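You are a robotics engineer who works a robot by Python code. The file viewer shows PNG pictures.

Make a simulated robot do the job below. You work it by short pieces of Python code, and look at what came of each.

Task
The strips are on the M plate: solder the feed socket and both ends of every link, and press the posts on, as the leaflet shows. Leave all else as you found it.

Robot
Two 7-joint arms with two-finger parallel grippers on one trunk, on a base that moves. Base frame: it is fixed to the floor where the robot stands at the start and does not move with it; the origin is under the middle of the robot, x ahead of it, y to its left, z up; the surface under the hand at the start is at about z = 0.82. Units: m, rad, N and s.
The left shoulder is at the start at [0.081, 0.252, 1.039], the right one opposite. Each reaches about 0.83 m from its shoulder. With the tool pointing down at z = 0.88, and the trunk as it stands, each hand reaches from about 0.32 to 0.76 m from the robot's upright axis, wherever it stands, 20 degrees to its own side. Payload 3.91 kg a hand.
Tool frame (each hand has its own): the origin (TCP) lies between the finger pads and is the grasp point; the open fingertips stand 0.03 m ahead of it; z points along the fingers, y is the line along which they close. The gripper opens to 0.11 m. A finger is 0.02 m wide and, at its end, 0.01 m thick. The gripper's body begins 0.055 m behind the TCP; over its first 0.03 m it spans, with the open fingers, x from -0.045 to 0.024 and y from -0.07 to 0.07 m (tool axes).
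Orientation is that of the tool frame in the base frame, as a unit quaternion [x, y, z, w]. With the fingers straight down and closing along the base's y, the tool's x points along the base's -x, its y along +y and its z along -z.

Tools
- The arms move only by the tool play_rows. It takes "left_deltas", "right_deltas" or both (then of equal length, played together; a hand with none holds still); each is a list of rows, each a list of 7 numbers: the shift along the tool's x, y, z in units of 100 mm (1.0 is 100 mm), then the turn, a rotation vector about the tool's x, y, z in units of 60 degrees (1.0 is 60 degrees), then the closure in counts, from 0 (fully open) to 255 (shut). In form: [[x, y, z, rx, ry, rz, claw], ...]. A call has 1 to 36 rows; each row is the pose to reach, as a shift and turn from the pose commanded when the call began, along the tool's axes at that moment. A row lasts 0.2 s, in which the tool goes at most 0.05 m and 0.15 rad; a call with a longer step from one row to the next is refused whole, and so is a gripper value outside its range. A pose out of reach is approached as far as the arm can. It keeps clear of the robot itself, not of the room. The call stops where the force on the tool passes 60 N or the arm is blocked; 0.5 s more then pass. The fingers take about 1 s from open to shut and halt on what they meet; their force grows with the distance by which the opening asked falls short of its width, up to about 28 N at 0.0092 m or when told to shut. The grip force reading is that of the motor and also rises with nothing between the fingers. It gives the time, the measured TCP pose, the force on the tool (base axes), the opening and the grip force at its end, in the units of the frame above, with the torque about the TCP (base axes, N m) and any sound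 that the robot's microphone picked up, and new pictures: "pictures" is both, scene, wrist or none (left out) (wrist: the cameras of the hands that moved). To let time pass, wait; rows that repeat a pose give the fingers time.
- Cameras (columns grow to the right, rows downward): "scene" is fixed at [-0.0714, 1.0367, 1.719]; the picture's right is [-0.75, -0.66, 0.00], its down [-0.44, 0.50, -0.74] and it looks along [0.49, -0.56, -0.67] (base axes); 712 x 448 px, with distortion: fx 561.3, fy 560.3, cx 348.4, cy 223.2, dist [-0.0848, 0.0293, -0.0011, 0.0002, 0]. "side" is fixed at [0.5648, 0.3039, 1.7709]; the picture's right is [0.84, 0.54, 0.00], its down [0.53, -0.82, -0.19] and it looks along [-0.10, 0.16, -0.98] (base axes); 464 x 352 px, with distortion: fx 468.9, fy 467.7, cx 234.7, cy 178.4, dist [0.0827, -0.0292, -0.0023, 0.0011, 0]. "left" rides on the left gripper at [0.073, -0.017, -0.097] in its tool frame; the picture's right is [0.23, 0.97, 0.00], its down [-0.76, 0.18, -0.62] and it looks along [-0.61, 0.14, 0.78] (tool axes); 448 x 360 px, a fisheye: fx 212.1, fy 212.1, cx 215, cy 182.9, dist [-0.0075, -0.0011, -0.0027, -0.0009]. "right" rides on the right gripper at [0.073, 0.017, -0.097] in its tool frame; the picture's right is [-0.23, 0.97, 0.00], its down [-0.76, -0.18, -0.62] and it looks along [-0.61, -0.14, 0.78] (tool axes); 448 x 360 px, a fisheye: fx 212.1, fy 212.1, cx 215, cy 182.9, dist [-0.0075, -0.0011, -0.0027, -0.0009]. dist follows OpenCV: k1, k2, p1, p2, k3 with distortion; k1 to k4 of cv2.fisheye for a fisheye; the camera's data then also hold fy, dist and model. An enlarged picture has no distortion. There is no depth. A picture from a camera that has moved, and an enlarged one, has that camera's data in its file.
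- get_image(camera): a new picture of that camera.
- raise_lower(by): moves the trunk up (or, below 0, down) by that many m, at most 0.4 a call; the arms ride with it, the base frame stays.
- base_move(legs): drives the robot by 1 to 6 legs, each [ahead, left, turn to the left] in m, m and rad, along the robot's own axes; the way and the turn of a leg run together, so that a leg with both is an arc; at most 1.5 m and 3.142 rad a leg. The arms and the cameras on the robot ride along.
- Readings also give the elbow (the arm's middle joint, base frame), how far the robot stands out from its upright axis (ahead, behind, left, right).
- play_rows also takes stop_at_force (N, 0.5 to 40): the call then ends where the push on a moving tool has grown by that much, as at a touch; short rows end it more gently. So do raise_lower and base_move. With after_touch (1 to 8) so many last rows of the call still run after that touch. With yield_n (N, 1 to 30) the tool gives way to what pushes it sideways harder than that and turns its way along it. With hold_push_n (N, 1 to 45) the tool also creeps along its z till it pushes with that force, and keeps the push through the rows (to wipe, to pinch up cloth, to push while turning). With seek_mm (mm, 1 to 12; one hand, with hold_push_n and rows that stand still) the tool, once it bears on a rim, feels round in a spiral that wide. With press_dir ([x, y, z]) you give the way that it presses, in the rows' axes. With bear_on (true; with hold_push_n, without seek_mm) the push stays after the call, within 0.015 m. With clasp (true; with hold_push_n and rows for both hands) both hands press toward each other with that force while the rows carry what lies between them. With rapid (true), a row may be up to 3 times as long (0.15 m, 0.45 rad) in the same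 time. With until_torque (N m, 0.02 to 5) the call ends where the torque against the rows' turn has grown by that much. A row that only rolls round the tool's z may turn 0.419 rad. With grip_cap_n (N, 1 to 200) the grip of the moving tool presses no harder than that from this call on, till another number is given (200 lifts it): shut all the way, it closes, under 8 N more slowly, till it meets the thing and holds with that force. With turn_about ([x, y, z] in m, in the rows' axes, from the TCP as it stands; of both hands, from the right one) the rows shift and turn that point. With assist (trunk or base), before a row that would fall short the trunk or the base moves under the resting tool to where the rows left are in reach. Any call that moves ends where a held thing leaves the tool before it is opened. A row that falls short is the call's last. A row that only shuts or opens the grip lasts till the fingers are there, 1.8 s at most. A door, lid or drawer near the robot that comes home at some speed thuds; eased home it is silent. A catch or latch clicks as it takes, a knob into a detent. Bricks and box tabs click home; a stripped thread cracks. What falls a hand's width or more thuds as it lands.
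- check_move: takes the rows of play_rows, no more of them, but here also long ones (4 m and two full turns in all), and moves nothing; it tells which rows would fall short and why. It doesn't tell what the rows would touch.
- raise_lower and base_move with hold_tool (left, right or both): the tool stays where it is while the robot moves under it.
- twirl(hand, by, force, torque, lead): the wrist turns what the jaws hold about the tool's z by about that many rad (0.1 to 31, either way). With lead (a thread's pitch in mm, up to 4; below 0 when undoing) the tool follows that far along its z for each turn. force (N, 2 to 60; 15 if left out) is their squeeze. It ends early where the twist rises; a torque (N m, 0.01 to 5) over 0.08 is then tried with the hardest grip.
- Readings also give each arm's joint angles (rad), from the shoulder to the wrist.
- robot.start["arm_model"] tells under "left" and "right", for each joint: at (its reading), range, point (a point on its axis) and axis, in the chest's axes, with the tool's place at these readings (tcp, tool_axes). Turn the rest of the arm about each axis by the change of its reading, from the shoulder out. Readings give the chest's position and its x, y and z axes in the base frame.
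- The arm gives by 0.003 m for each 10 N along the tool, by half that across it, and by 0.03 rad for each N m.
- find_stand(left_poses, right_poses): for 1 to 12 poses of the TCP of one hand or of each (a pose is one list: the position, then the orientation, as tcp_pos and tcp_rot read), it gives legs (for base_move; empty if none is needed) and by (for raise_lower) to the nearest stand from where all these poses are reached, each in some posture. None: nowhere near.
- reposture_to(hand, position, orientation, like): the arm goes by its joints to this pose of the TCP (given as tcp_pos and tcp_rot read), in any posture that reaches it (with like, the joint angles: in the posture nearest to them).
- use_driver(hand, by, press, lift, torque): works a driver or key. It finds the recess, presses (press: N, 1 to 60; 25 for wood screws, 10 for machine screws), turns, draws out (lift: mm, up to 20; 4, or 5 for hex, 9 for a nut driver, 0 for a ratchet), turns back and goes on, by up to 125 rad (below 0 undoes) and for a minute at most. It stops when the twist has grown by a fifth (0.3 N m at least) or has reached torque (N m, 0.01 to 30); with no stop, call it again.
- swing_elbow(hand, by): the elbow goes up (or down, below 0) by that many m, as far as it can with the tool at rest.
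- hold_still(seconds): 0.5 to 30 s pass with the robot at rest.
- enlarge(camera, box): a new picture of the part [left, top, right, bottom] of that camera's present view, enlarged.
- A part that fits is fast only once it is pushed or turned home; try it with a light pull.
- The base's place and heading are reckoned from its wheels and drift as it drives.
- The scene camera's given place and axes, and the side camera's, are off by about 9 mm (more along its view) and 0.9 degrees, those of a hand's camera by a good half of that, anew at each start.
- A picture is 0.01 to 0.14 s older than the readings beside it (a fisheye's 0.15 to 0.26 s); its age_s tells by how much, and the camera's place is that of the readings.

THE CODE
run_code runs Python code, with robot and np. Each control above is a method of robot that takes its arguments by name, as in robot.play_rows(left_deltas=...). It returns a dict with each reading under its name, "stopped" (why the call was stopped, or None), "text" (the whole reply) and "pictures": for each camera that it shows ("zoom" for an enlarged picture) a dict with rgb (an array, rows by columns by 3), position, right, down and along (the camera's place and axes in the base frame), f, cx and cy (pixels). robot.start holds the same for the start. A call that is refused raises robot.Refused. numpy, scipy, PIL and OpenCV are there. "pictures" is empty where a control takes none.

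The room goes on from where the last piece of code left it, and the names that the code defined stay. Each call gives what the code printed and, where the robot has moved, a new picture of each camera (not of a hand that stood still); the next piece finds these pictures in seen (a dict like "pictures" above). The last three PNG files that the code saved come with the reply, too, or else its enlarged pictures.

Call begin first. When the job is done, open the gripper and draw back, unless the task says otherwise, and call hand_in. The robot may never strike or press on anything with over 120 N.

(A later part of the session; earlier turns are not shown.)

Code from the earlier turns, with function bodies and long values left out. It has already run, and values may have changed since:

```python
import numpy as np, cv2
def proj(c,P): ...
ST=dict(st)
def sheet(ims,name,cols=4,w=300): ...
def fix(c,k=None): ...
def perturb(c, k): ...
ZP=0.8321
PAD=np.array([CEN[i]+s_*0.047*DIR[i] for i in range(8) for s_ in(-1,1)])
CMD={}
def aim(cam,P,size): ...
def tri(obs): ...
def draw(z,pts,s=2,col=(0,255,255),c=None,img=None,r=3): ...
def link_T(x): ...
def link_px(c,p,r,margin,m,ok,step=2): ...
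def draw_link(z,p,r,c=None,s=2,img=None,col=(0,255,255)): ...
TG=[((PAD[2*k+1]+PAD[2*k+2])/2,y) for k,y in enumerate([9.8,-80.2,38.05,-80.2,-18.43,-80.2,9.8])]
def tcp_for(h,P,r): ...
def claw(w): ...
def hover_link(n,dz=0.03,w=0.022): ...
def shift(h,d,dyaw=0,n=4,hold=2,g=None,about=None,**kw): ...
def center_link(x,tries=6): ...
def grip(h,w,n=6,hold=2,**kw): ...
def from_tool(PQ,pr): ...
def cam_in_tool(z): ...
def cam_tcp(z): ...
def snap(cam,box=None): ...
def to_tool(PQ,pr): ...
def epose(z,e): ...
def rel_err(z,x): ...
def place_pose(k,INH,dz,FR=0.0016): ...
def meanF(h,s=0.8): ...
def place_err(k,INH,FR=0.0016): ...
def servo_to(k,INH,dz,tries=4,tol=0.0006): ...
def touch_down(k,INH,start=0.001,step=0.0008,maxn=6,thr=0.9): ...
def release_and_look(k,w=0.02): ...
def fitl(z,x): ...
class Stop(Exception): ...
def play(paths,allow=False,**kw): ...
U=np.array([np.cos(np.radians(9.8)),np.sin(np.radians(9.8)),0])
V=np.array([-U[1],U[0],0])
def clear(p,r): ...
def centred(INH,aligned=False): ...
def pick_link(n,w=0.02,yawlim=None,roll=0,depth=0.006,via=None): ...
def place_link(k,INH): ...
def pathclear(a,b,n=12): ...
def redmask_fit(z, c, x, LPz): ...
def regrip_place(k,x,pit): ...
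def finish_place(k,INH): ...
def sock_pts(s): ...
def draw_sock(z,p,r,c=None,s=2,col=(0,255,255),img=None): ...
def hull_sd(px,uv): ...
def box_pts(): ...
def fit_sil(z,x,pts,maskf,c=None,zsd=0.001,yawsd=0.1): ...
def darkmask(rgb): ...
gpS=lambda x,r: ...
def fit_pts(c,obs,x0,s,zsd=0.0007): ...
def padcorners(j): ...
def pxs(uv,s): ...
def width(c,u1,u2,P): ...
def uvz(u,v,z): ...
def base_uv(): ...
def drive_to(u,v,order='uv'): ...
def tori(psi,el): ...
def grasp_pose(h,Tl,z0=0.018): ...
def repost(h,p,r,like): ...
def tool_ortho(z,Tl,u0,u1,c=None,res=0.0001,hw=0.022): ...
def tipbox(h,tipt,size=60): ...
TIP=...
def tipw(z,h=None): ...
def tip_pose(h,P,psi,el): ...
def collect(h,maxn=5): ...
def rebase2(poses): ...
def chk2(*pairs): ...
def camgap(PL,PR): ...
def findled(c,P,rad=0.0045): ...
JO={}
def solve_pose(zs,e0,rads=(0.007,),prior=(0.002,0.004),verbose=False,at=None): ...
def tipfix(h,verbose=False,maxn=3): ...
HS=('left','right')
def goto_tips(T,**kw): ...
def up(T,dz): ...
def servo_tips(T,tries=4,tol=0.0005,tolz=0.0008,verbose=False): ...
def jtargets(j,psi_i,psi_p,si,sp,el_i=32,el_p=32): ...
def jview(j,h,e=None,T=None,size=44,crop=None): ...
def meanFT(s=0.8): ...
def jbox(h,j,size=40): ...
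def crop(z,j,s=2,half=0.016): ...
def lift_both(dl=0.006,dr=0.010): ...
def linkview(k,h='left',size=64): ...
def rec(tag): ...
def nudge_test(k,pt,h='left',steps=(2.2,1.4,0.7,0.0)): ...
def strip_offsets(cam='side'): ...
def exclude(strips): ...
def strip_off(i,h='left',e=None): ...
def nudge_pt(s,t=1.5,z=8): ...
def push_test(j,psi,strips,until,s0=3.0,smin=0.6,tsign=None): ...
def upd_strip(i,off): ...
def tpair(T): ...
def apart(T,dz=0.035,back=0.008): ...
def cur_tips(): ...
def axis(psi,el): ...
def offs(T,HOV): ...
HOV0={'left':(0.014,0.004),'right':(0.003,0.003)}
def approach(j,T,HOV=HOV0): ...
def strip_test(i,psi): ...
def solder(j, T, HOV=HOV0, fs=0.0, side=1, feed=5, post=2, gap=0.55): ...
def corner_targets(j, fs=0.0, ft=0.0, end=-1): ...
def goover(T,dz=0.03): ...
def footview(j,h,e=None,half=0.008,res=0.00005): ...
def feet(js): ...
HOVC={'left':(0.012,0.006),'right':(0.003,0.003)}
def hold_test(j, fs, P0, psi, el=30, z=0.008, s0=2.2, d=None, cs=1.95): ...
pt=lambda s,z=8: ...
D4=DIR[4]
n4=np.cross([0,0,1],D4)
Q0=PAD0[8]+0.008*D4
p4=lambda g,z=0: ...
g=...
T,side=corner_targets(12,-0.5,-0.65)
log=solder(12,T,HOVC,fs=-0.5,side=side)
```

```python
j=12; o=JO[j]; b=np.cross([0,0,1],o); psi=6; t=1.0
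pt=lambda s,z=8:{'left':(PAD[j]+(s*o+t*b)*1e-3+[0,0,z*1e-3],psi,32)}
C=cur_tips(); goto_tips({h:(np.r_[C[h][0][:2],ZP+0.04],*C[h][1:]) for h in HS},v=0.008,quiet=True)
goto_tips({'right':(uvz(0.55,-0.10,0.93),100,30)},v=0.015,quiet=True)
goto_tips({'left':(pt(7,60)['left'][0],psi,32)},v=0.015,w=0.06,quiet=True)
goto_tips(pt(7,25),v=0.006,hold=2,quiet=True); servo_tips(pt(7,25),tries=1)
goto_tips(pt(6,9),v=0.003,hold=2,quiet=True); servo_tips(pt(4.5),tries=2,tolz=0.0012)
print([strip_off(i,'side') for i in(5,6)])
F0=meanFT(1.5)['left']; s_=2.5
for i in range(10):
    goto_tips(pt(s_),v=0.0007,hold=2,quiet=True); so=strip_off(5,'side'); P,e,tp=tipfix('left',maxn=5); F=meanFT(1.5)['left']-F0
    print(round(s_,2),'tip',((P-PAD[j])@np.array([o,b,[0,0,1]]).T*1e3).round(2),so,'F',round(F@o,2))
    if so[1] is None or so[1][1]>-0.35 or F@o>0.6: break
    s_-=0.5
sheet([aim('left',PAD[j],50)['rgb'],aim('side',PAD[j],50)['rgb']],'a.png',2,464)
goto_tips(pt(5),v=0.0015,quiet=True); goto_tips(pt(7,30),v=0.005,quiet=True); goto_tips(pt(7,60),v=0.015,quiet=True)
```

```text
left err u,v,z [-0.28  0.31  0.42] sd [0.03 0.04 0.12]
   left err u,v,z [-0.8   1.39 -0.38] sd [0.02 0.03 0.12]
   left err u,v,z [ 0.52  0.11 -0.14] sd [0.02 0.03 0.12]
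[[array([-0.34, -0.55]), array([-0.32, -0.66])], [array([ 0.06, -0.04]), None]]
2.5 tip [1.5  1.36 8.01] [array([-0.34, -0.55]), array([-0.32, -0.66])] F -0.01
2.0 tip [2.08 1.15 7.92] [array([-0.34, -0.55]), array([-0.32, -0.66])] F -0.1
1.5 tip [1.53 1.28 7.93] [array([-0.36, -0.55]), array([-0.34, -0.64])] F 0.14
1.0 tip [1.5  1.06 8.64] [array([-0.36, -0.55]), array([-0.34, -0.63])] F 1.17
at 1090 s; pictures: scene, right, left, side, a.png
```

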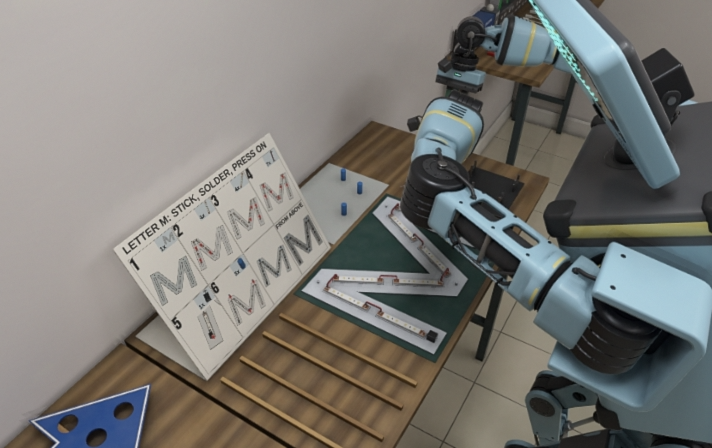

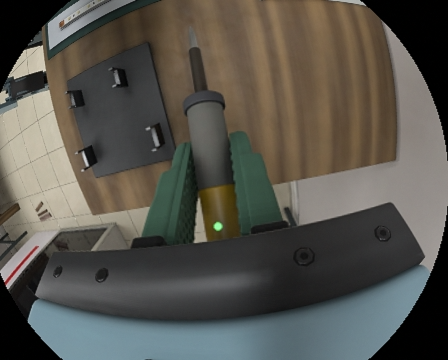

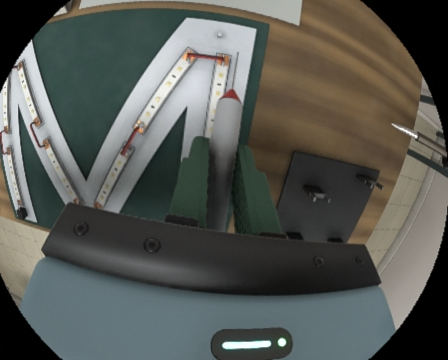

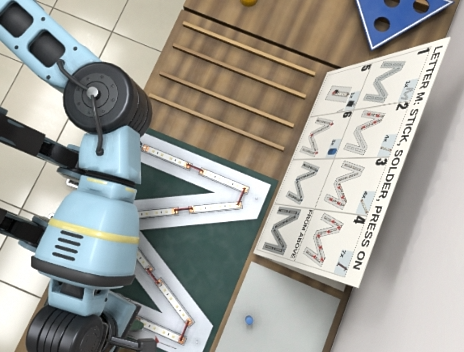

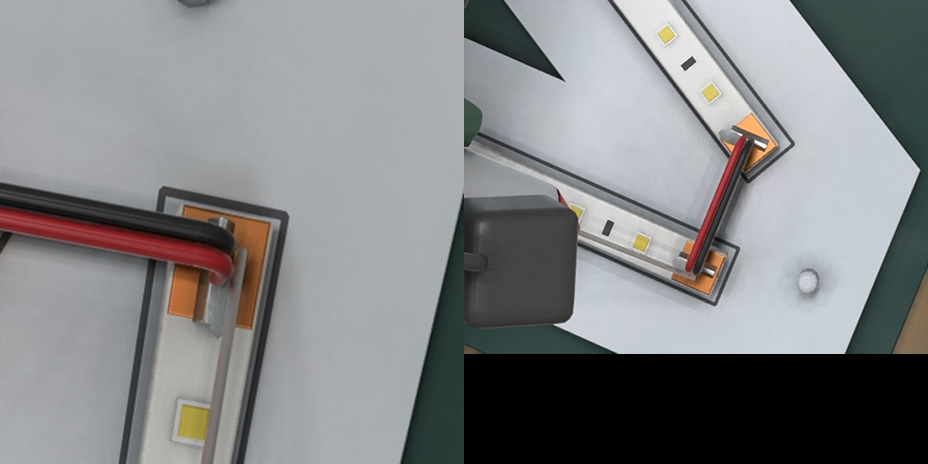

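```python
print([(i,strip_off(i,'side')) for i in(5,6)])
T,side=corner_targets(8); print(T,side)
goto_tips({'left':(uvz(0.42,0.24,0.90),-60,30)},v=0.015,w=0.06,quiet=True)
goover(T); feet([7,8]); print([(i,strip_off(i,'right')) for i in(3,4)])
```

```text
[(5, [array([-0.36, -0.54]), array([-0.34, -0.64])]), (6, [array([ 0.05, -0.08]), array([ 0.05, -0.03])])]
{'right': (array([0.3342, 0.2427, 0.8325]), 77.8, 30), 'left': (array([0.3327, 0.2448, 0.8363]), -58.2, 30)} 1
leaflet [0.255, 0.339]
[(3, [None, None]), (4, [array([-0.02, -0.27]), array([ 0.04, -0.35])])]
at 1100 s; pictures: scene, right, left, side, a.png
```

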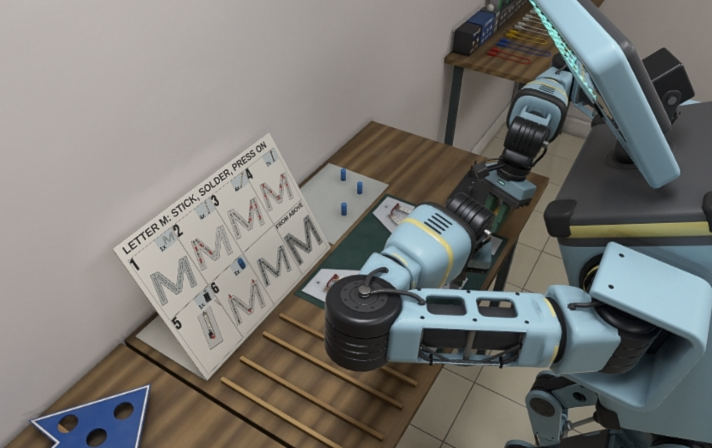

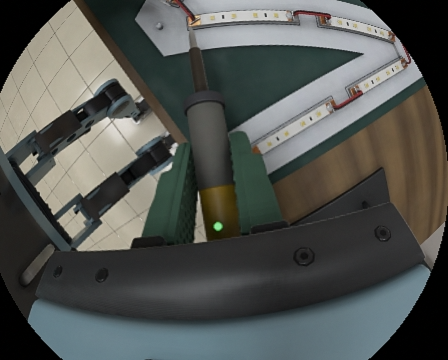

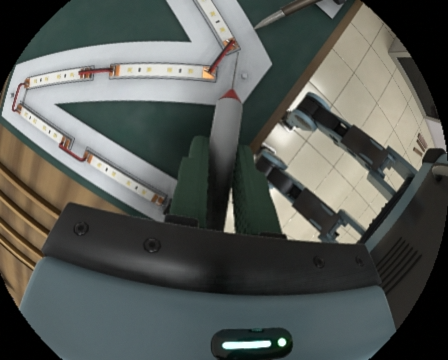

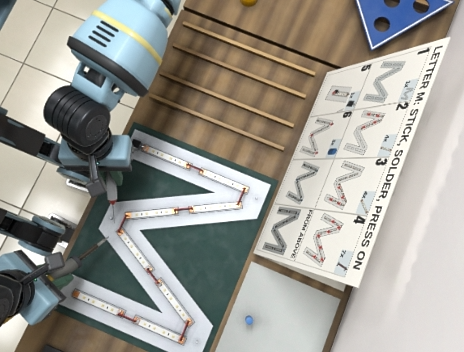

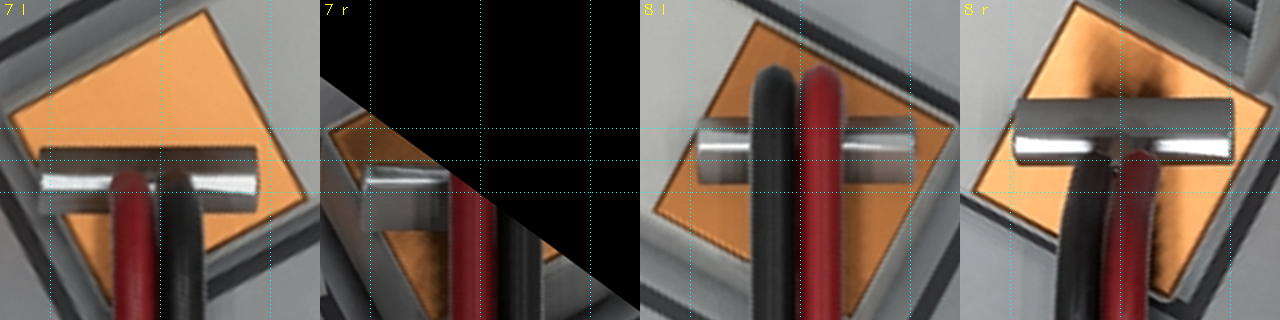

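```python
j=8; o=JO[j]; b=np.cross([0,0,1],o); psi=6; t=1.0
pt=lambda s,z=6:{'left':(PAD[j]+(s*o+t*b)*1e-3+[0,0,z*1e-3],psi,40)}
ir=(uvz(0.45,0.0,0.92),100,30)
tx=chk2((tip_pose('left',*pt(7,50)['left']),tip_pose('right',*ir)),(tip_pose('left',*pt(2)['left']),tip_pose('right',*ir))); print(tx,camgap(tip_pose('left',*pt(2)['left']),tip_pose('right',*ir)))
assert 'every' in tx
goto_tips({'right':ir},v=0.015,w=0.06,quiet=True)
goto_tips(pt(7,45),v=0.015,w=0.06,quiet=True)
goto_tips(pt(7,22),v=0.006,hold=2,quiet=True); servo_tips(pt(7,22),tries=1)
goto_tips(pt(7,7),v=0.003,hold=2,quiet=True); servo_tips(pt(5),tries=2,tolz=0.0012)
e=tipfix('left')[1]
sheet([footview(7,'left',e),footview(8,'left',e),aim('left',PAD[j],50)['rgb']],'a.png',3,320)
```

```text
every row is in reach 0.28733558343171106
   left err u,v,z [-0.71  2.15  1.13] sd [0.02 0.03 0.06]
   left err u,v,z [ 0.1   2.16 -1.14] sd [0.03 0.02 0.12]
   left err u,v,z [ 0.15 -0.37  0.19] sd [0.04 0.03 0.13]
at 1112 s; pictures: scene, right, left, side, a.png
```

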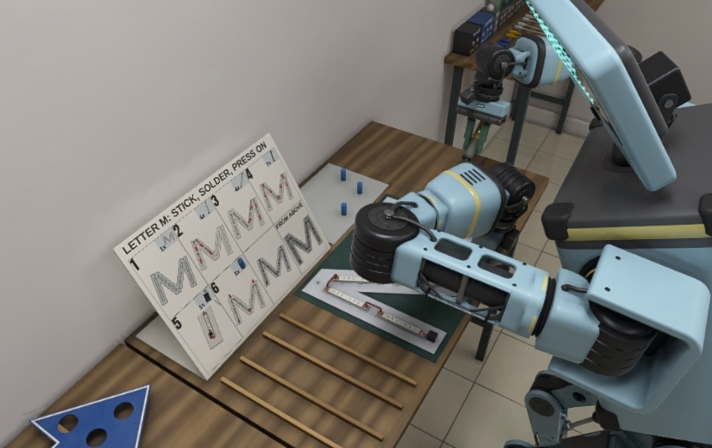

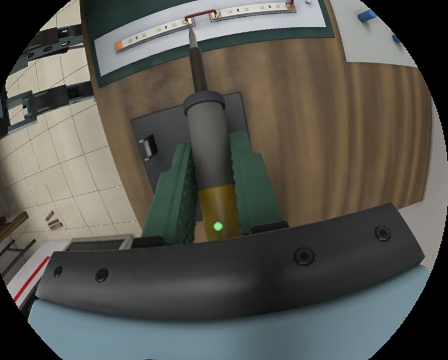

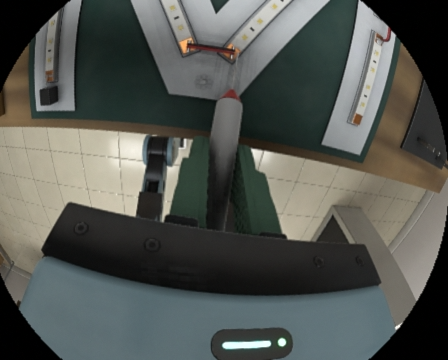

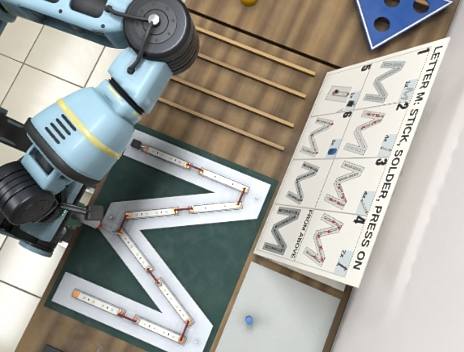

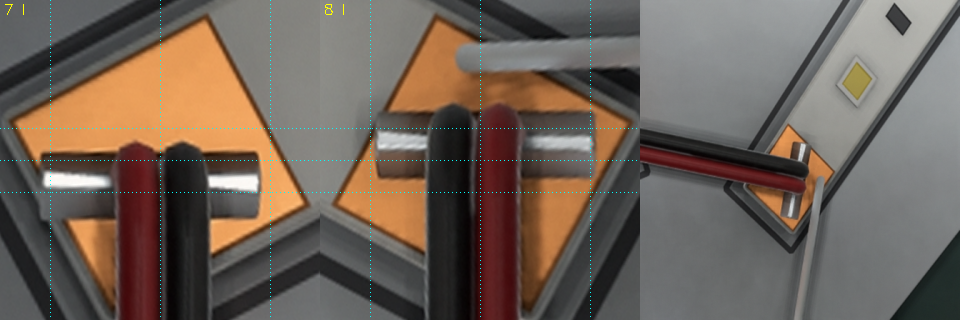

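```python
s_=3.6
for i in range(8):
    goto_tips(pt(s_),v=0.0005,hold=2,quiet=True); P,e,tp=tipfix('left',maxn=5); q=((P-PAD[j])@np.array([o,b,[0,0,1]]).T*1e3).round(2)
    print(round(s_,2),'tip',q)
    if q[0]<2.3: break
    s_-=0.35
goto_tips(pt(5),v=0.001,quiet=True)
e=tipfix('left')[1]
sheet([footview(7,'left',e),footview(8,'left',e),aim('left',PAD[j],50)['rgb']],'a.png',3,320)
goto_tips(pt(7,30),v=0.005,quiet=True)
```

```text
3.6 tip [3.52 1.49 5.9 ]
3.25 tip [3.54 1.47 5.93]
2.9 tip [2.74 0.94 5.86]
2.55 tip [2.75 0.99 5.85]
2.2 tip [2.76 0.99 5.83]
1.85 tip [2.51 1.5  6.12]
1.5 tip [1.76 0.8  5.94]
at 1122 s; pictures: scene, left, side, a.png
```

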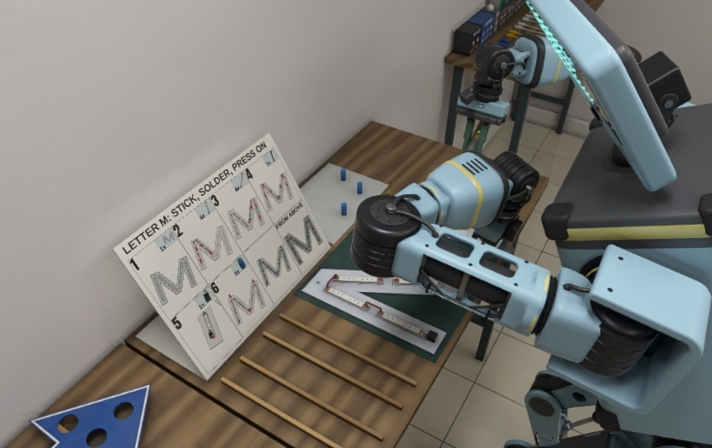

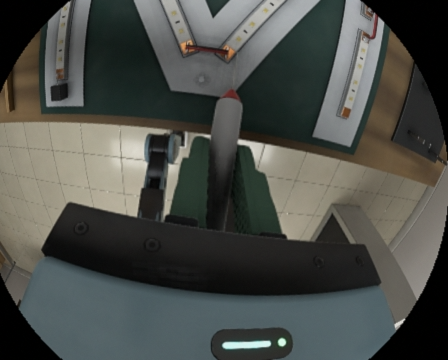

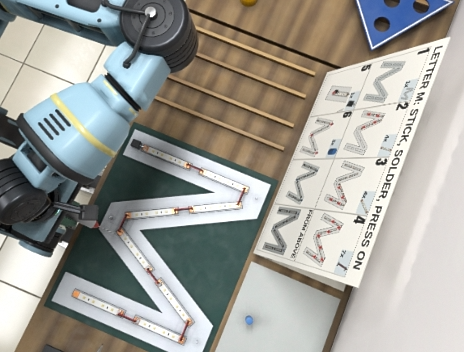

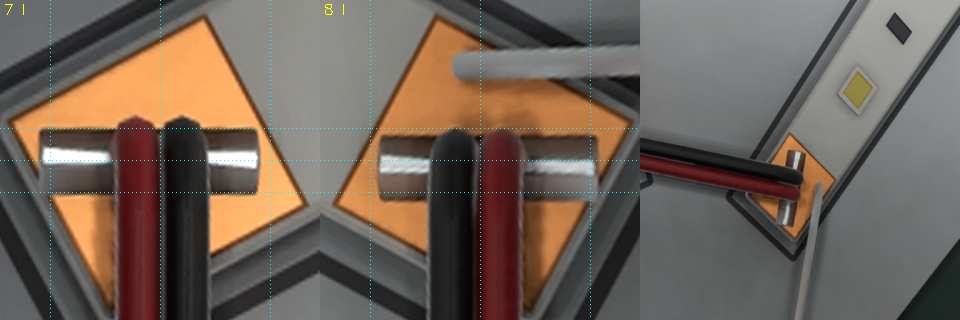

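```python
goto_tips({'left':(uvz(0.375,0.235,0.885),-58.2,30)},v=0.015,w=0.06,quiet=True)
T,side=corner_targets(7,0.05,-0.4); goover(T); approach(7,T,HOVC); log=solder(7,T,HOVC,fs=0.05,side=side)
if log: sheet(log,'a.png',3,400)
```

```text
leaflet [0.288, 0.332]
joint 7 every row is in reach camgap 0.101 leaflet [0.27, 0.311]
   right err u,v,z [-1.73 -0.36 -0.09] sd [0.02 0.03 0.09]
   left err u,v,z [ 0.96 -0.27  0.7 ] sd [0.06 0.07 0.15]
   right err u,v,z [-1.28 -0.8  -1.38] sd [0.03 0.03 0.09]
   left err u,v,z [ 0.09 -0.05 -0.02] sd [0.05 0.06 0.15]
   right err u,v,z [-0.33 -0.42 -0.18] sd [0.03 0.03 0.07]
  iron down 1.7 iron [-3.   4.2  0.7] wire  Tq 0.24 0.05
  iron adj 2.6 iron [-2.   4.5  0.5] wire  Tq 0.3 0.02
  fed 6.1 iron [-1.4  4.5  0.3] wire [-0.6  4.5  3.3] Tq 0.21 0.05
  lifted 10.9 iron [-9.4  7.5 10. ] wire [ 9.2  8.3 16.2] Tq 0.05 0.03
at 1149 s; pictures: scene, right, left, side, a.png
```

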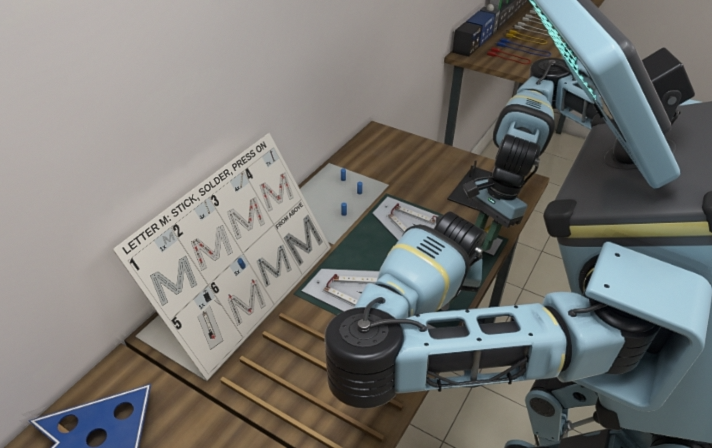

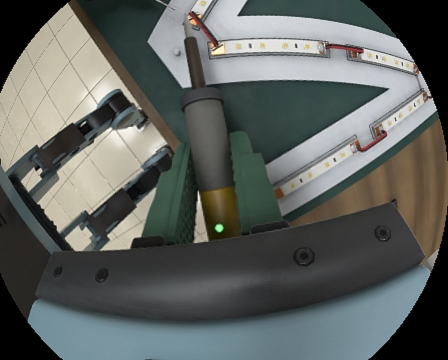

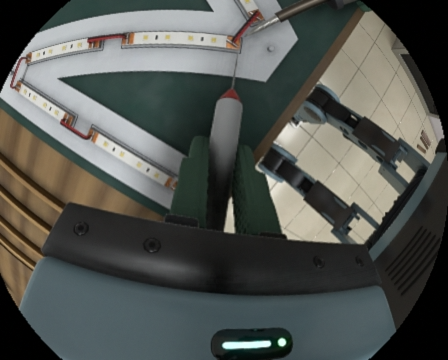

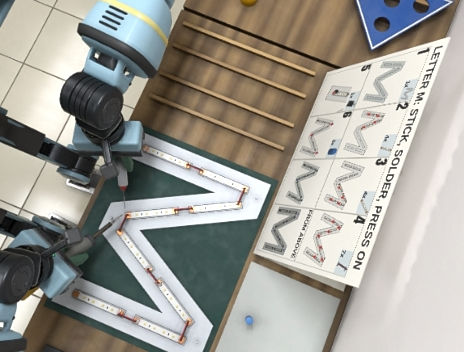

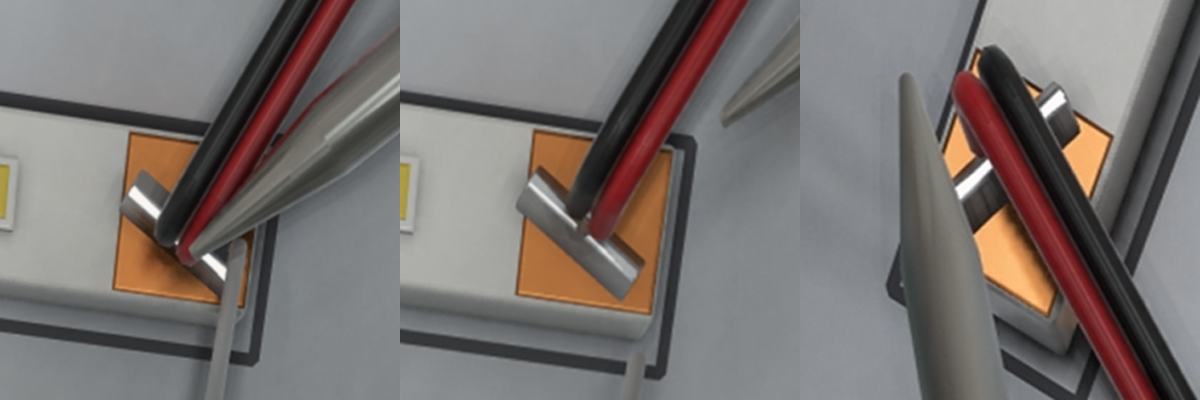

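```python
print(np.round(ST['right_ft_force'],2),np.round(ST['right_ft_torque'],3),ST.get('right_opening'),[k for k in ST if 'right' in k])
Pr,er,tpr=tipfix('right',verbose=True); Pl,el_,tpl=tipfix('left',verbose=True)
zr=aim('right',Pr,70); cr=perturb(fix(zr),er); zl=aim('left',Pr,70); cl=perturb(fix(zl),el_); zs_=aim('side',Pr,50)
axr=tpr[1].apply([np.sqrt(.5),0,np.sqrt(.5)])
pts=[Pr-k*axr for k in(0,0.01,0.02,0.03)]
sheet([draw(zr,pts,c=cr),draw(zl,pts,c=cl),draw(zs_,pts,c=fix(zs_))],'a.png',3,450)
```

```text
[ 0.4  0.2 -0.8] [-0.03 -0.04 -0.01] 0.0214 ['right_tcp_pos', 'right_tcp_rot', 'right_ft_force', 'right_ft_torque', 'right_opening', 'right_grasp_force', 'right_joint angles', 'right_elbow', "right joints allow a turn about the tool's z of", 'right_mean force', 'right hand out of reach, approached as far as the arm can', 'stopped in row 7 (right hand)', 'stopped in row 5 (right hand)']
pnp n 23 rms 0.06 e [-1.3 -0.8  1.1  1.   0.8 -1.7] sd [0.02 0.03 0.07]
pnp n 12 rms 0.01 e [ 0.4 -1.4  0.8  0.4 -1.1  1.2] sd [0.05 0.05 0.15]
at 1149 s; pictures: a.png
```

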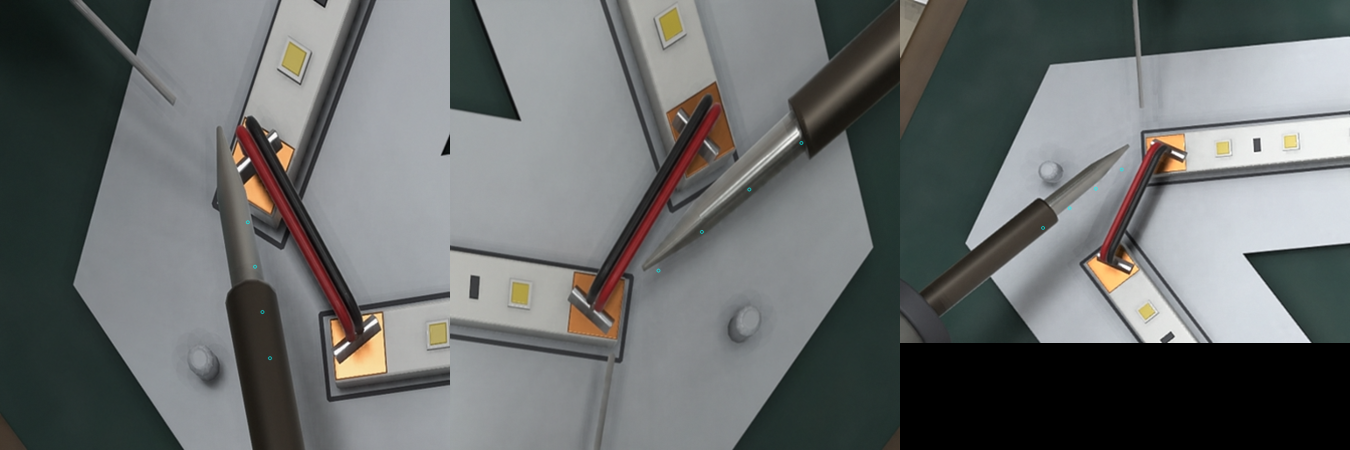

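```python
print(zr['rgb'].shape,zl['rgb'].shape,zs_['rgb'].shape)
k=lambda z:z['rgb'].shape[1]/450
tipo=[(cr,np.array([219.5,128])*k(zr)),(cl,np.array([195,268])*k(zl)),(fix(zs_),np.array([227.5,147])*k(zs_))]
Pt,res=tri(tipo); print(Pt,res,'in tool',tpr[1].inv().apply(Pt-tpr[0]),TIP['right'],'world diff',(Pt-Pr)*1e3)
Pb,res=tri([(cr,np.array([250,297])*k(zr)),(cl,np.array([351,128])*k(zl)),(fix(zs_),np.array([147,211])*k(zs_))]); print(Pb,res,tpr[1].inv().apply(Pb-tpr[0]))
z=snap('right',[100,0,340,260]); z2=aim('side',tpr[0],130); z3=aim('scene',tpr[0]+[0,0,0.03],130)
sheet([z['rgb'],z2['rgb'],z3['rgb']],'a.png',3,480); print(tpr[0],ST['right_joint angles'],ST['right_grasp_force'])
```

```text
(448, 448, 3) (448, 448, 3) (354, 464, 3)
[0.3265 0.278  0.8573] [0.28, 0.41, 0.29] in tool [ 0.093  -0.0005  0.0826] [ 0.0822 -0.0005  0.0955] world diff [ 1.5579  6.9484 15.1883]
[0.321  0.2512 0.8694] [0.24, 0.3, 0.32] [ 0.0697 -0.0003  0.0639]
[0.3039 0.1692 0.9133] [1.976, 0.672, -1.656, 2.41, -1.836, 1.306, 0.576] 27.8
at 1149 s; pictures: a.png
```

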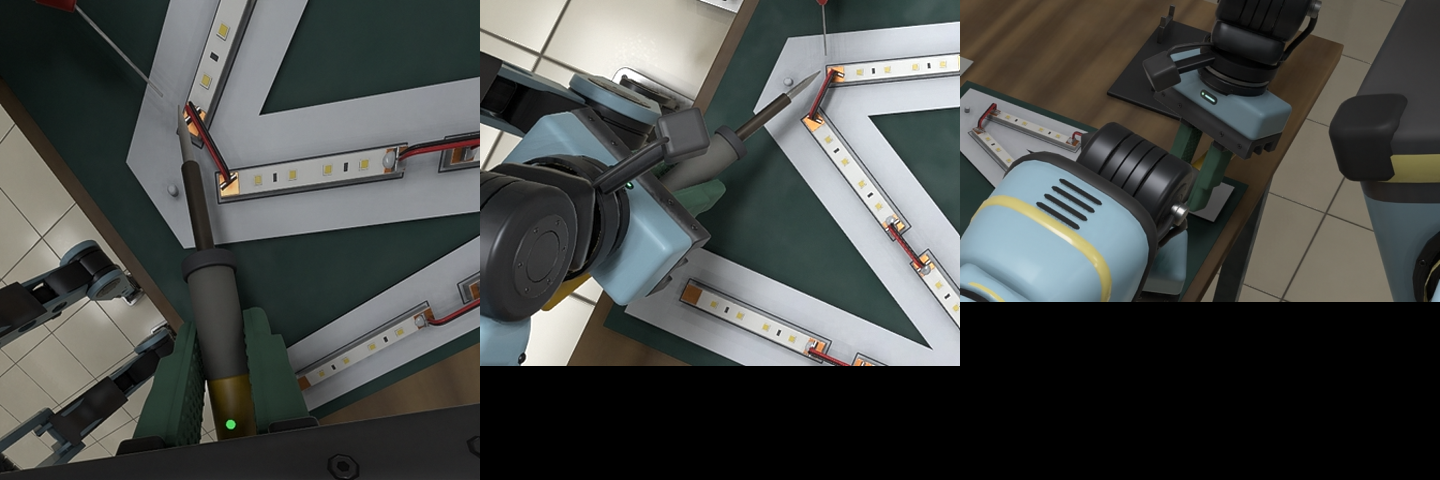

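```python
Pm=(PAD[7]+PAD[8])/2
a1=aim('right',PAD[7]+[0,0,0.01],36); a2=aim('left',PAD[7]+[0,0,0.01],36); a3=aim('side',PAD[7]+[0,0,0.01],30)
ims=[]
for z,e in((a1,er),(a2,el_),(a3,None)):
    c=perturb(fix(z),e) if e is not None else fix(z)
    ims.append(draw(z,[PAD[7]-0.0017*U-0.004*V+[0,0,h] for h in(0.008,0.010,0.012,0.014,0.016)],c=c,r=2))
sheet(ims,'a.png',3,480)
print(TG[3]); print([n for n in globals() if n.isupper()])
```

```text
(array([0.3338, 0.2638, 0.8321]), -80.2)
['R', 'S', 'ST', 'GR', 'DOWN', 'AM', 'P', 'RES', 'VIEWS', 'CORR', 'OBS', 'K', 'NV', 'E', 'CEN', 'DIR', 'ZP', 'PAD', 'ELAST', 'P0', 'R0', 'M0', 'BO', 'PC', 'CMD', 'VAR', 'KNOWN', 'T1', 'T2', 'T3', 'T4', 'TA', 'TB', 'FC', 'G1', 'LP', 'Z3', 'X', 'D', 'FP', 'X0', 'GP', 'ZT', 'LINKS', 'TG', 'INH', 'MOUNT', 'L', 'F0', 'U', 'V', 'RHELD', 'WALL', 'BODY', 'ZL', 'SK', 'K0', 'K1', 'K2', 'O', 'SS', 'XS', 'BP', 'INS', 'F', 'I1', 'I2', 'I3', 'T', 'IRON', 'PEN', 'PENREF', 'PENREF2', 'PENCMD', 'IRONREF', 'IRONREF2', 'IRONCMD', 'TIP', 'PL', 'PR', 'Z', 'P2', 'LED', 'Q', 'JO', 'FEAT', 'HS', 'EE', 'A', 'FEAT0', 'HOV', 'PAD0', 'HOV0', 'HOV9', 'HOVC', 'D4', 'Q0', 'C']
at 1149 s; pictures: a.png
```

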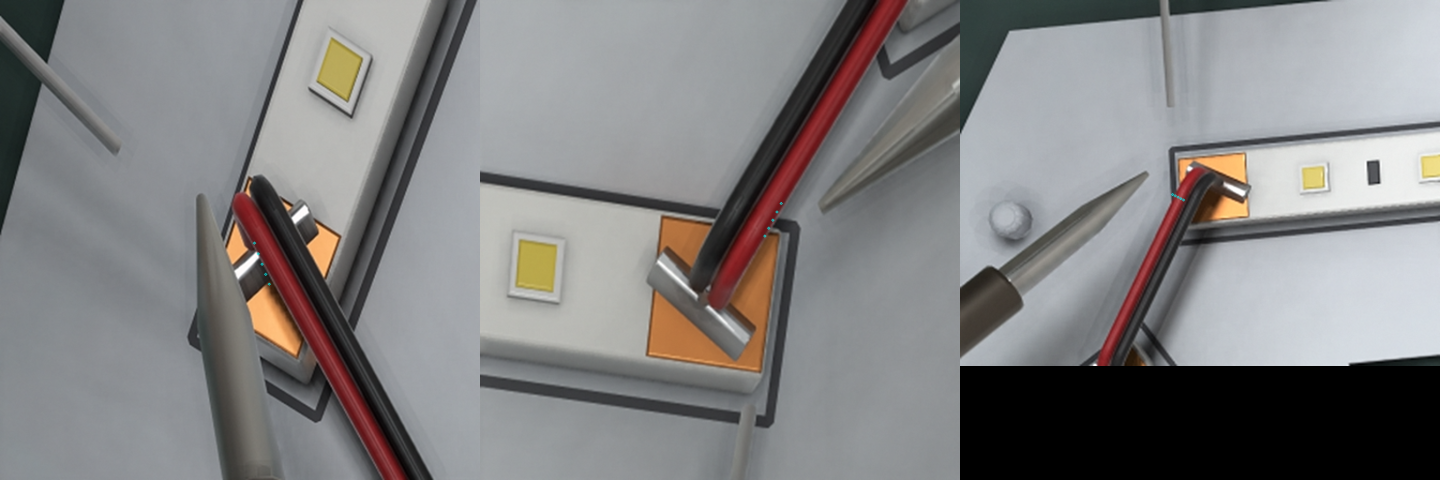

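```python
b1=aim('right',Pt,24); b2=aim('left',Pt,24); b3=aim('side',Pt,14)
cs=[perturb(fix(b1),er),perturb(fix(b2),el_),fix(b3)]
ax=(Pt-Pb)/np.linalg.norm(Pt-Pb); Pc=Pt-0.0006*ax
sheet([draw(z,[Pc],c=c,r=2) for z,c in zip((b1,b2,b3),cs)],'a.png',3,448)
print([proj(c,Pc) for c in cs],[z['rgb'].shape for z in(b1,b2,b3)],[c['f']/np.dot(Pc-c['position'],c['along'])/1e3 for c in cs])
```

```text
[array([245.8081, 271.603 ]), array([244.6263, 227.4049]), array([228.4928, 184.07  ])] [(448, 448, 3), (448, 448, 3), (354, 464, 3)] [np.float64(14.043576326598606), np.float64(12.721459719067326), np.float64(8.064821095702015)]
at 1149 s; pictures: a.png
```

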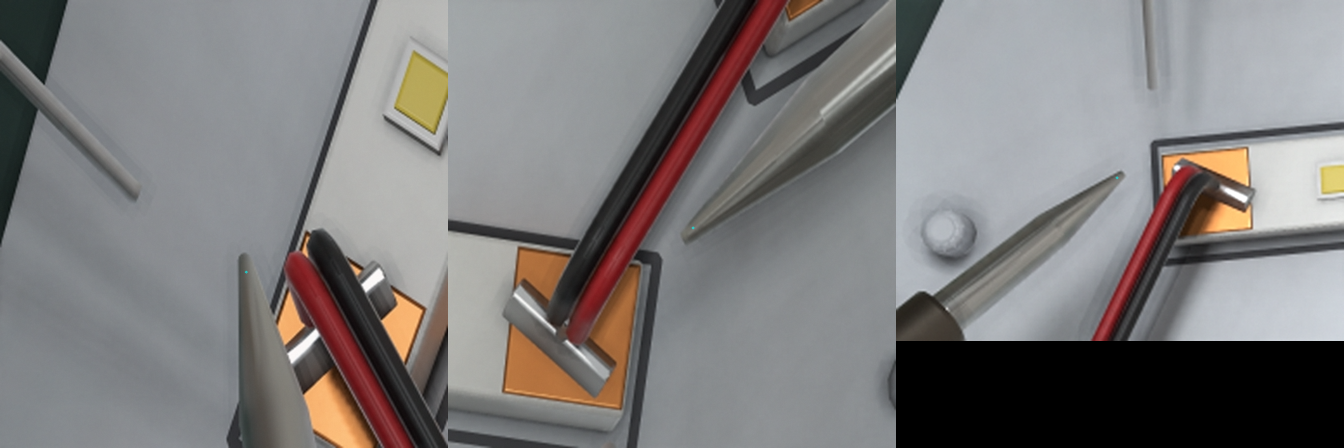

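```python
Pt2,res=tri([(cs[0],np.array([244.7,259])),(cs[1],np.array([240.5,234])),(cs[2],np.array([232,182]))]); print(res,tpr[1].inv().apply(Pt2-tpr[0]))
Pt3,res=tri([(cs[0],np.array([244.7,259])),(cs[1],np.array([240.5,234]))]); print(res,tpr[1].inv().apply(Pt3-tpr[0]))
TIP_OLD=dict(TIP); TIP['right']=tpr[1].inv().apply((Pt2+Pt3)/2-tpr[0])
DEL={'left':0.0,'right':np.degrees(np.arctan2(TIP_OLD['right'][2],TIP_OLD['right'][0])-np.arctan2(TIP['right'][2],TIP['right'][0]))}; print(TIP,DEL)
def tip_pose(h,P,psi,el):
    r=tori(psi,el+DEL[h]); return np.array(P,float)-r.apply(TIP[h]),r
def cur_tips():
    out={}
    for h in HS:
        p,r=CMD[h]; d=r.apply([np.sqrt(.5),0,np.sqrt(.5)]); out[h]=(p+r.apply(TIP[h]),np.degrees(np.arctan2(d[1],d[0])),np.degrees(-np.arcsin(d[2]))-DEL[h])
    return out
def tipcheck(h,size=24):
    P,e,tp=tipfix(h); z=aim(h,P,size); return draw(z,[P],c=perturb(fix(z),e),r=2)
def tq(h): return float(np.linalg.norm(ST[h+'_ft_torque']))
def approach(j,T,HOV=HOV0,away=None):
    away=JO[j] if away is None else away
    Hh=offs(T,HOV); A=apart(Hh,0.03,0.004); t=chk2(tpair(A),tpair(T)); g=camgap(*tpair(T)); cl=[float(clear(*p)[1]) for p in tpair(T)]; print('joint',j,t,'camgap',round(g,3),'leaflet',cl)
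    assert 'every' in t and g>0.062 and min(cl)>0.015
    aw=lambda T_,k:{'left':T_['left'],'right':(T_['right'][0]+k*away,*T_['right'][1:])}
    C=cur_tips(); goto_tips({h:(np.r_[C[h][0][:2],max(C[h][0][2],ZP+0.033)],*C[h][1:]) for h in HS},v=0.008,quiet=True)
    goto_tips(aw(A,0.004),v=0.015,w=0.06,quiet=True)
    H2=aw(up(Hh,{'left':0.014,'right':0.018}),0.004); goto_tips(H2,v=0.005,hold=2,quiet=True); servo_tips(H2,tries=1)
    H1=aw(up(Hh,{'left':0.001,'right':0.001}),0.0035); goto_tips(H1,v=0.002,hold=2,quiet=True); assert tq('right')<0.15,tq('right'); servo_tips(H1,tries=1)
    goto_tips(Hh,v=0.001,hold=2,quiet=True); servo_tips(Hh,tol=0.0006,tolz=0.001); print('  torques',round(tq('right'),2),round(tq('left'),2)); assert tq('right')<0.15
print(cur_tips())
goto_tips({'right':(cur_tips()['right'][0]-0.006*U+[0,0,0.012],77.8,cur_tips()['right'][2])},v=0.004,quiet=True)
T,side=corner_targets(7,0.05,-0.4); goover(T); feet([7,8])
sheet([tipcheck('right'),tipcheck('left')],'b.png',2,400)
```

```text
[0.15, 0.21, 0.12] [ 0.0931 -0.0005  0.0823]
[0.17, 0.17] [ 0.0931 -0.0005  0.0823]
{'right': array([ 0.0931, -0.0005,  0.0823]), 'left': array([ 0.0666, -0.0006,  0.0821])} {'left': 0.0, 'right': np.float64(7.774439514737581)}
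{'left': (array([0.3208, 0.2894, 0.8483]), np.float64(-58.199999999999996), np.float64(30.000000000000018)), 'right': (array([0.3274, 0.2786, 0.859 ]), np.float64(77.8), np.float64(22.225560485262438))}
leaflet [0.287, 0.32]
at 1152 s; pictures: scene, right, left, side, a.png, b.png
```

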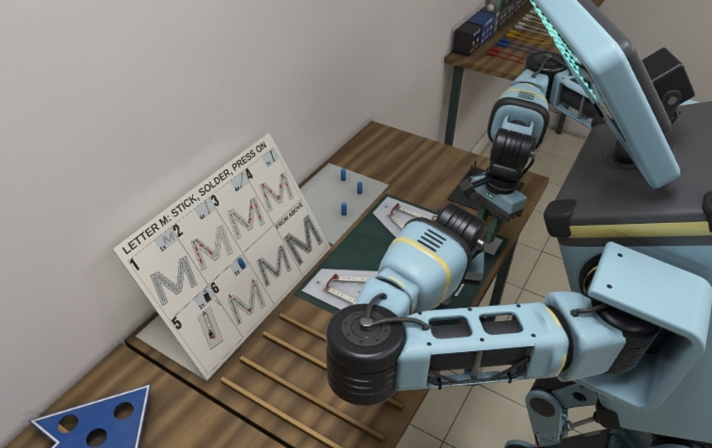

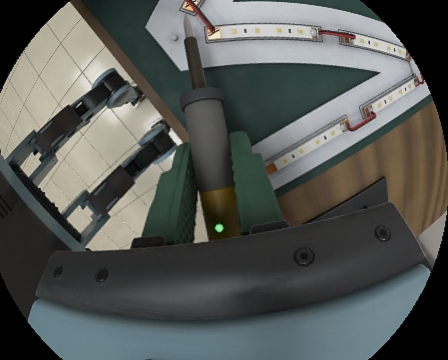

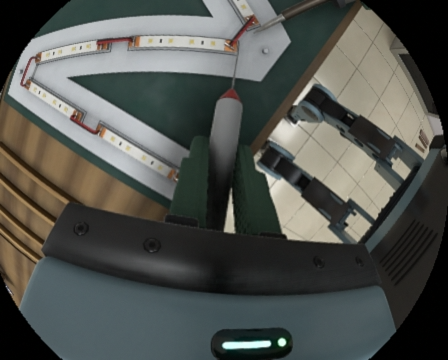

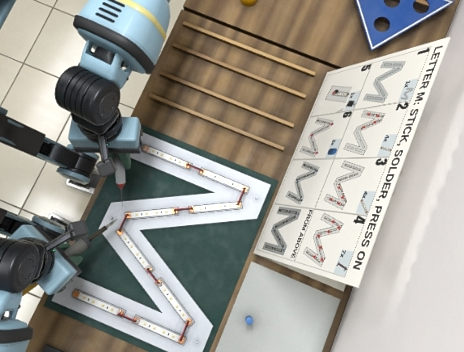

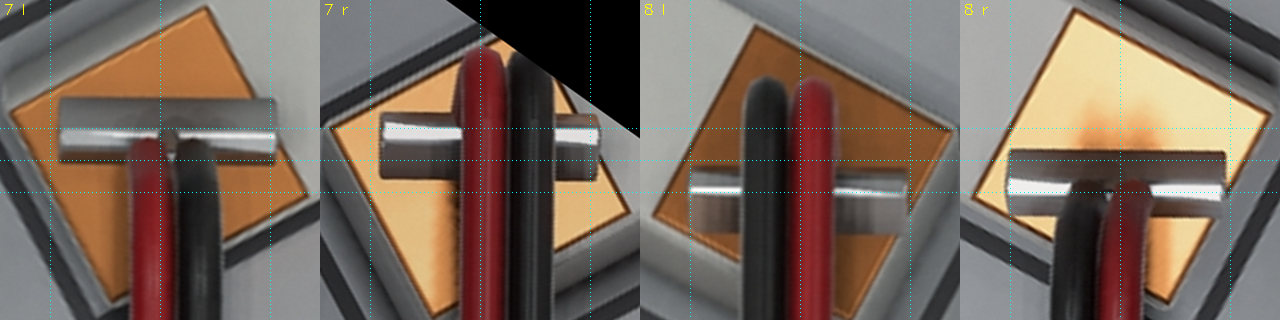

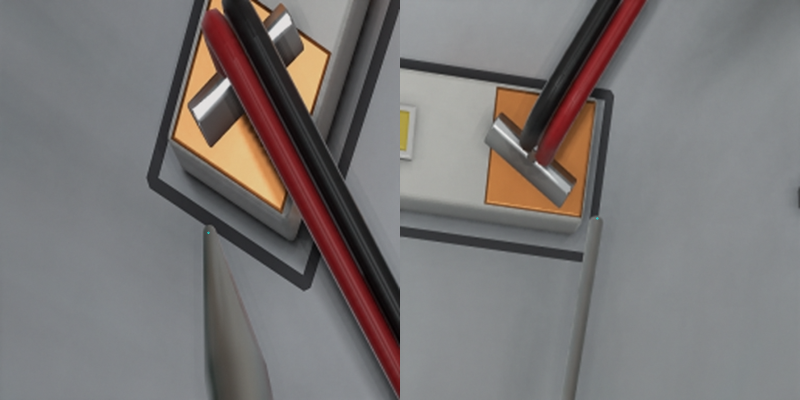

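```python
j=7; o=JO[j]; b=np.cross([0,0,1],o); psi=2; t=-1.5
pt=lambda s,z=6:{'left':(PAD[j]+(s*o+t*b)*1e-3+[0,0,z*1e-3],psi,40)}
ir=(uvz(0.45,0.02,0.92),100,30)
tx=chk2((tip_pose('left',*pt(7,50)['left']),tip_pose('right',*ir)),(tip_pose('left',*pt(2)['left']),tip_pose('right',*ir))); print(tx,camgap(tip_pose('left',*pt(2)['left']),tip_pose('right',*ir)))
assert 'every' in tx
goto_tips({'right':ir},v=0.015,w=0.06,quiet=True)
goto_tips(pt(8,45),v=0.015,w=0.06,quiet=True)
goto_tips(pt(8,22),v=0.006,hold=2,quiet=True); servo_tips(pt(8,22),tries=1)
goto_tips(pt(8,7),v=0.003,hold=2,quiet=True); servo_tips(pt(5.5),tries=2,tolz=0.0012)
s_=4.0
for i in range(9):
    goto_tips(pt(s_),v=0.0005,hold=2,quiet=True); P,e,tp=tipfix('left',maxn=5); q=((P-PAD[j])@np.array([o,b,[0,0,1]]).T*1e3).round(2)
    print(round(s_,2),'tip',q)
    if q[0]<2.75: break
    s_-=0.35
goto_tips(pt(5.5),v=0.001,quiet=True)
e=tipfix('left')[1]
sheet([footview(7,'left',e),footview(8,'left',e),aim('left',PAD[j],50)['rgb']],'a.png',3,320)
goto_tips(pt(8,30),v=0.005,quiet=True)
```

```text
every row is in reach 0.28643311432264645
   left err u,v,z [0.49 1.24 0.47] sd [0.02 0.03 0.03]
   left err u,v,z [ 0.26 -2.29 -0.74] sd [0.02 0.03 0.04]
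   left err u,v,z [ 0.15 -0.25  0.1 ] sd [0.02 0.03 0.04]
4.0 tip [ 3.95 -2.48  5.56]
3.65 tip [ 4.01 -2.44  5.57]
3.3 tip [ 3.78 -2.18  5.5 ]
2.95 tip [ 3.74 -2.12  5.51]
2.6 tip [ 2.6  -2.31  6.2 ]
at 1172 s; pictures: scene, right, left, side, a.png
```

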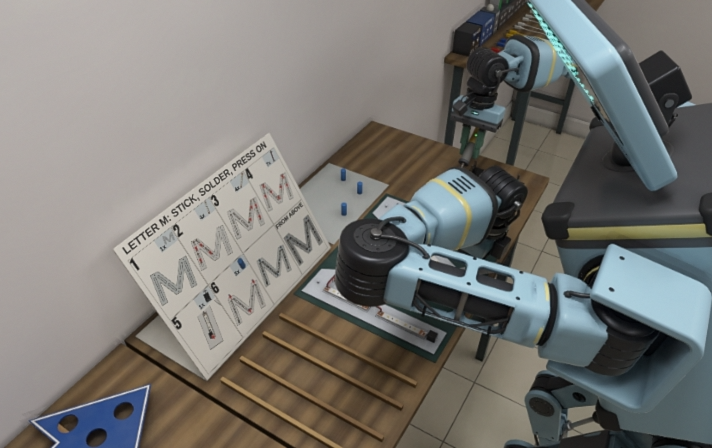

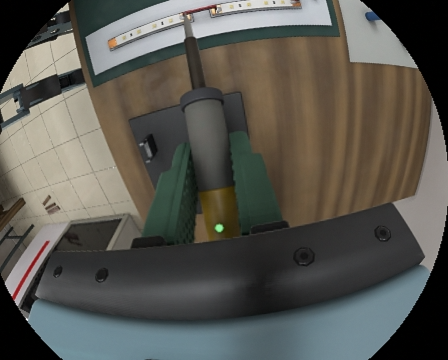

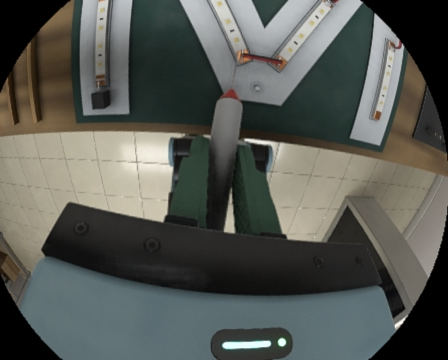

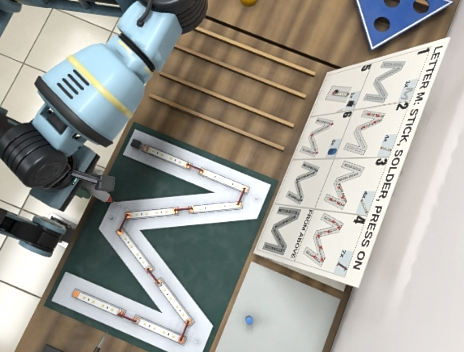

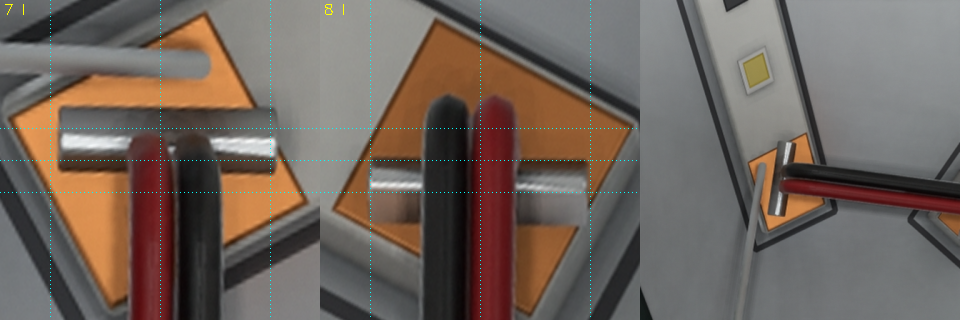

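```python
goto_tips(pt(8,7),v=0.003,hold=2,quiet=True); servo_tips(pt(5.0),tries=2,tolz=0.0012)
s_=3.0
for i in range(9):
    goto_tips(pt(s_),v=0.0005,hold=2,quiet=True); P,e,tp=tipfix('left',maxn=5); q=((P-PAD[j])@np.array([o,b,[0,0,1]]).T*1e3).round(2)
    print(round(s_,2),'tip',q)
    if q[0]<2.2: break
    s_-=0.3
goto_tips(pt(5.5),v=0.001,quiet=True)
e=tipfix('left')[1]
sheet([footview(7,'left',e),footview(8,'left',e),aim('left',PAD[j],50)['rgb']],'a.png',3,320)
goto_tips(pt(8,30),v=0.005,quiet=True)
```

```text
left err u,v,z [-0.29 -3.45 -0.31] sd [0.02 0.02 0.05]
   left err u,v,z [-0.05  0.17 -0.17] sd [0.02 0.03 0.04]
3.0 tip [ 3.01 -1.64  5.94]
2.7 tip [ 3.02 -1.64  5.96]
2.4 tip [ 3.01 -1.64  5.97]
2.1 tip [ 2.58 -0.94  5.89]
1.8 tip [ 2.47 -0.84  5.83]
1.5 tip [ 1.48 -1.34  5.72]
at 1185 s; pictures: scene, side, a.png
```

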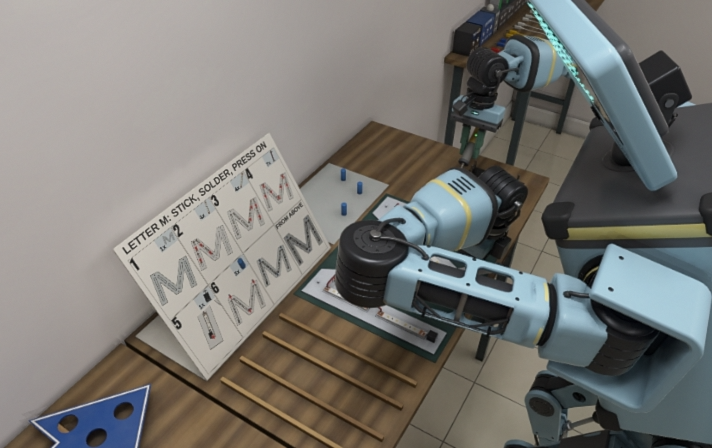

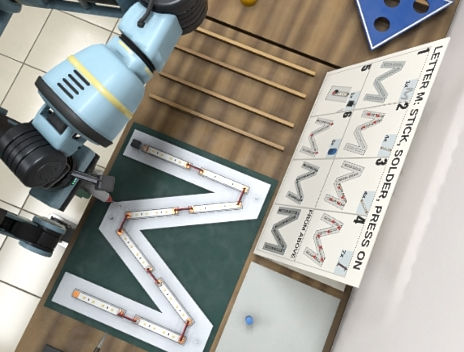

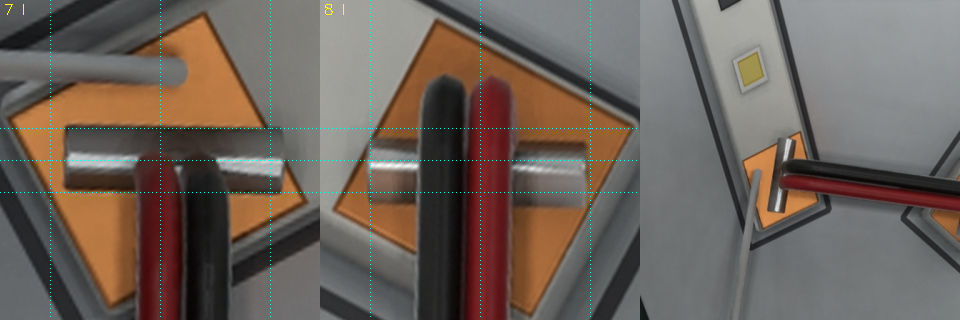

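```python
goto_tips({'left':(uvz(0.365,0.245,0.885),-58.2,30)},v=0.015,w=0.06,quiet=True)
T,side=corner_targets(7,0.1,0.4); goover(T); approach(7,T,HOVC,away=-U)
sheet([tipcheck('right',30),tipcheck('left',36)],'b.png',2,400)
```

```text
leaflet [0.288, 0.317]
joint 7 every row is in reach camgap 0.084 leaflet [0.269, 0.298]
   left err u,v,z [-0.62 -0.06  0.33] sd [0.03 0.03 0.07]
   right err u,v,z [-1.52 -0.48  0.01] sd [0.02 0.03 0.09]
   left err u,v,z [-0.28 -0.72  0.02] sd [0.05 0.06 0.15]
   right err u,v,z [-0.66  0.23 -0.05] sd [0.06 0.04 0.21]
   right err u,v,z [ 0.55  0.21 -0.2 ] sd [0.06 0.04 0.21]
   left err u,v,z [0.78 0.05 0.45] sd [0.05 0.06 0.15]
   left err u,v,z [-0.39 -0.56  0.45] sd [0.05 0.05 0.15]
   left err u,v,z [-0.09  0.4   0.16] sd [0.05 0.05 0.15]
  torques 0.02 0.06
at 1203 s; pictures: scene, right, left, side, b.png
```

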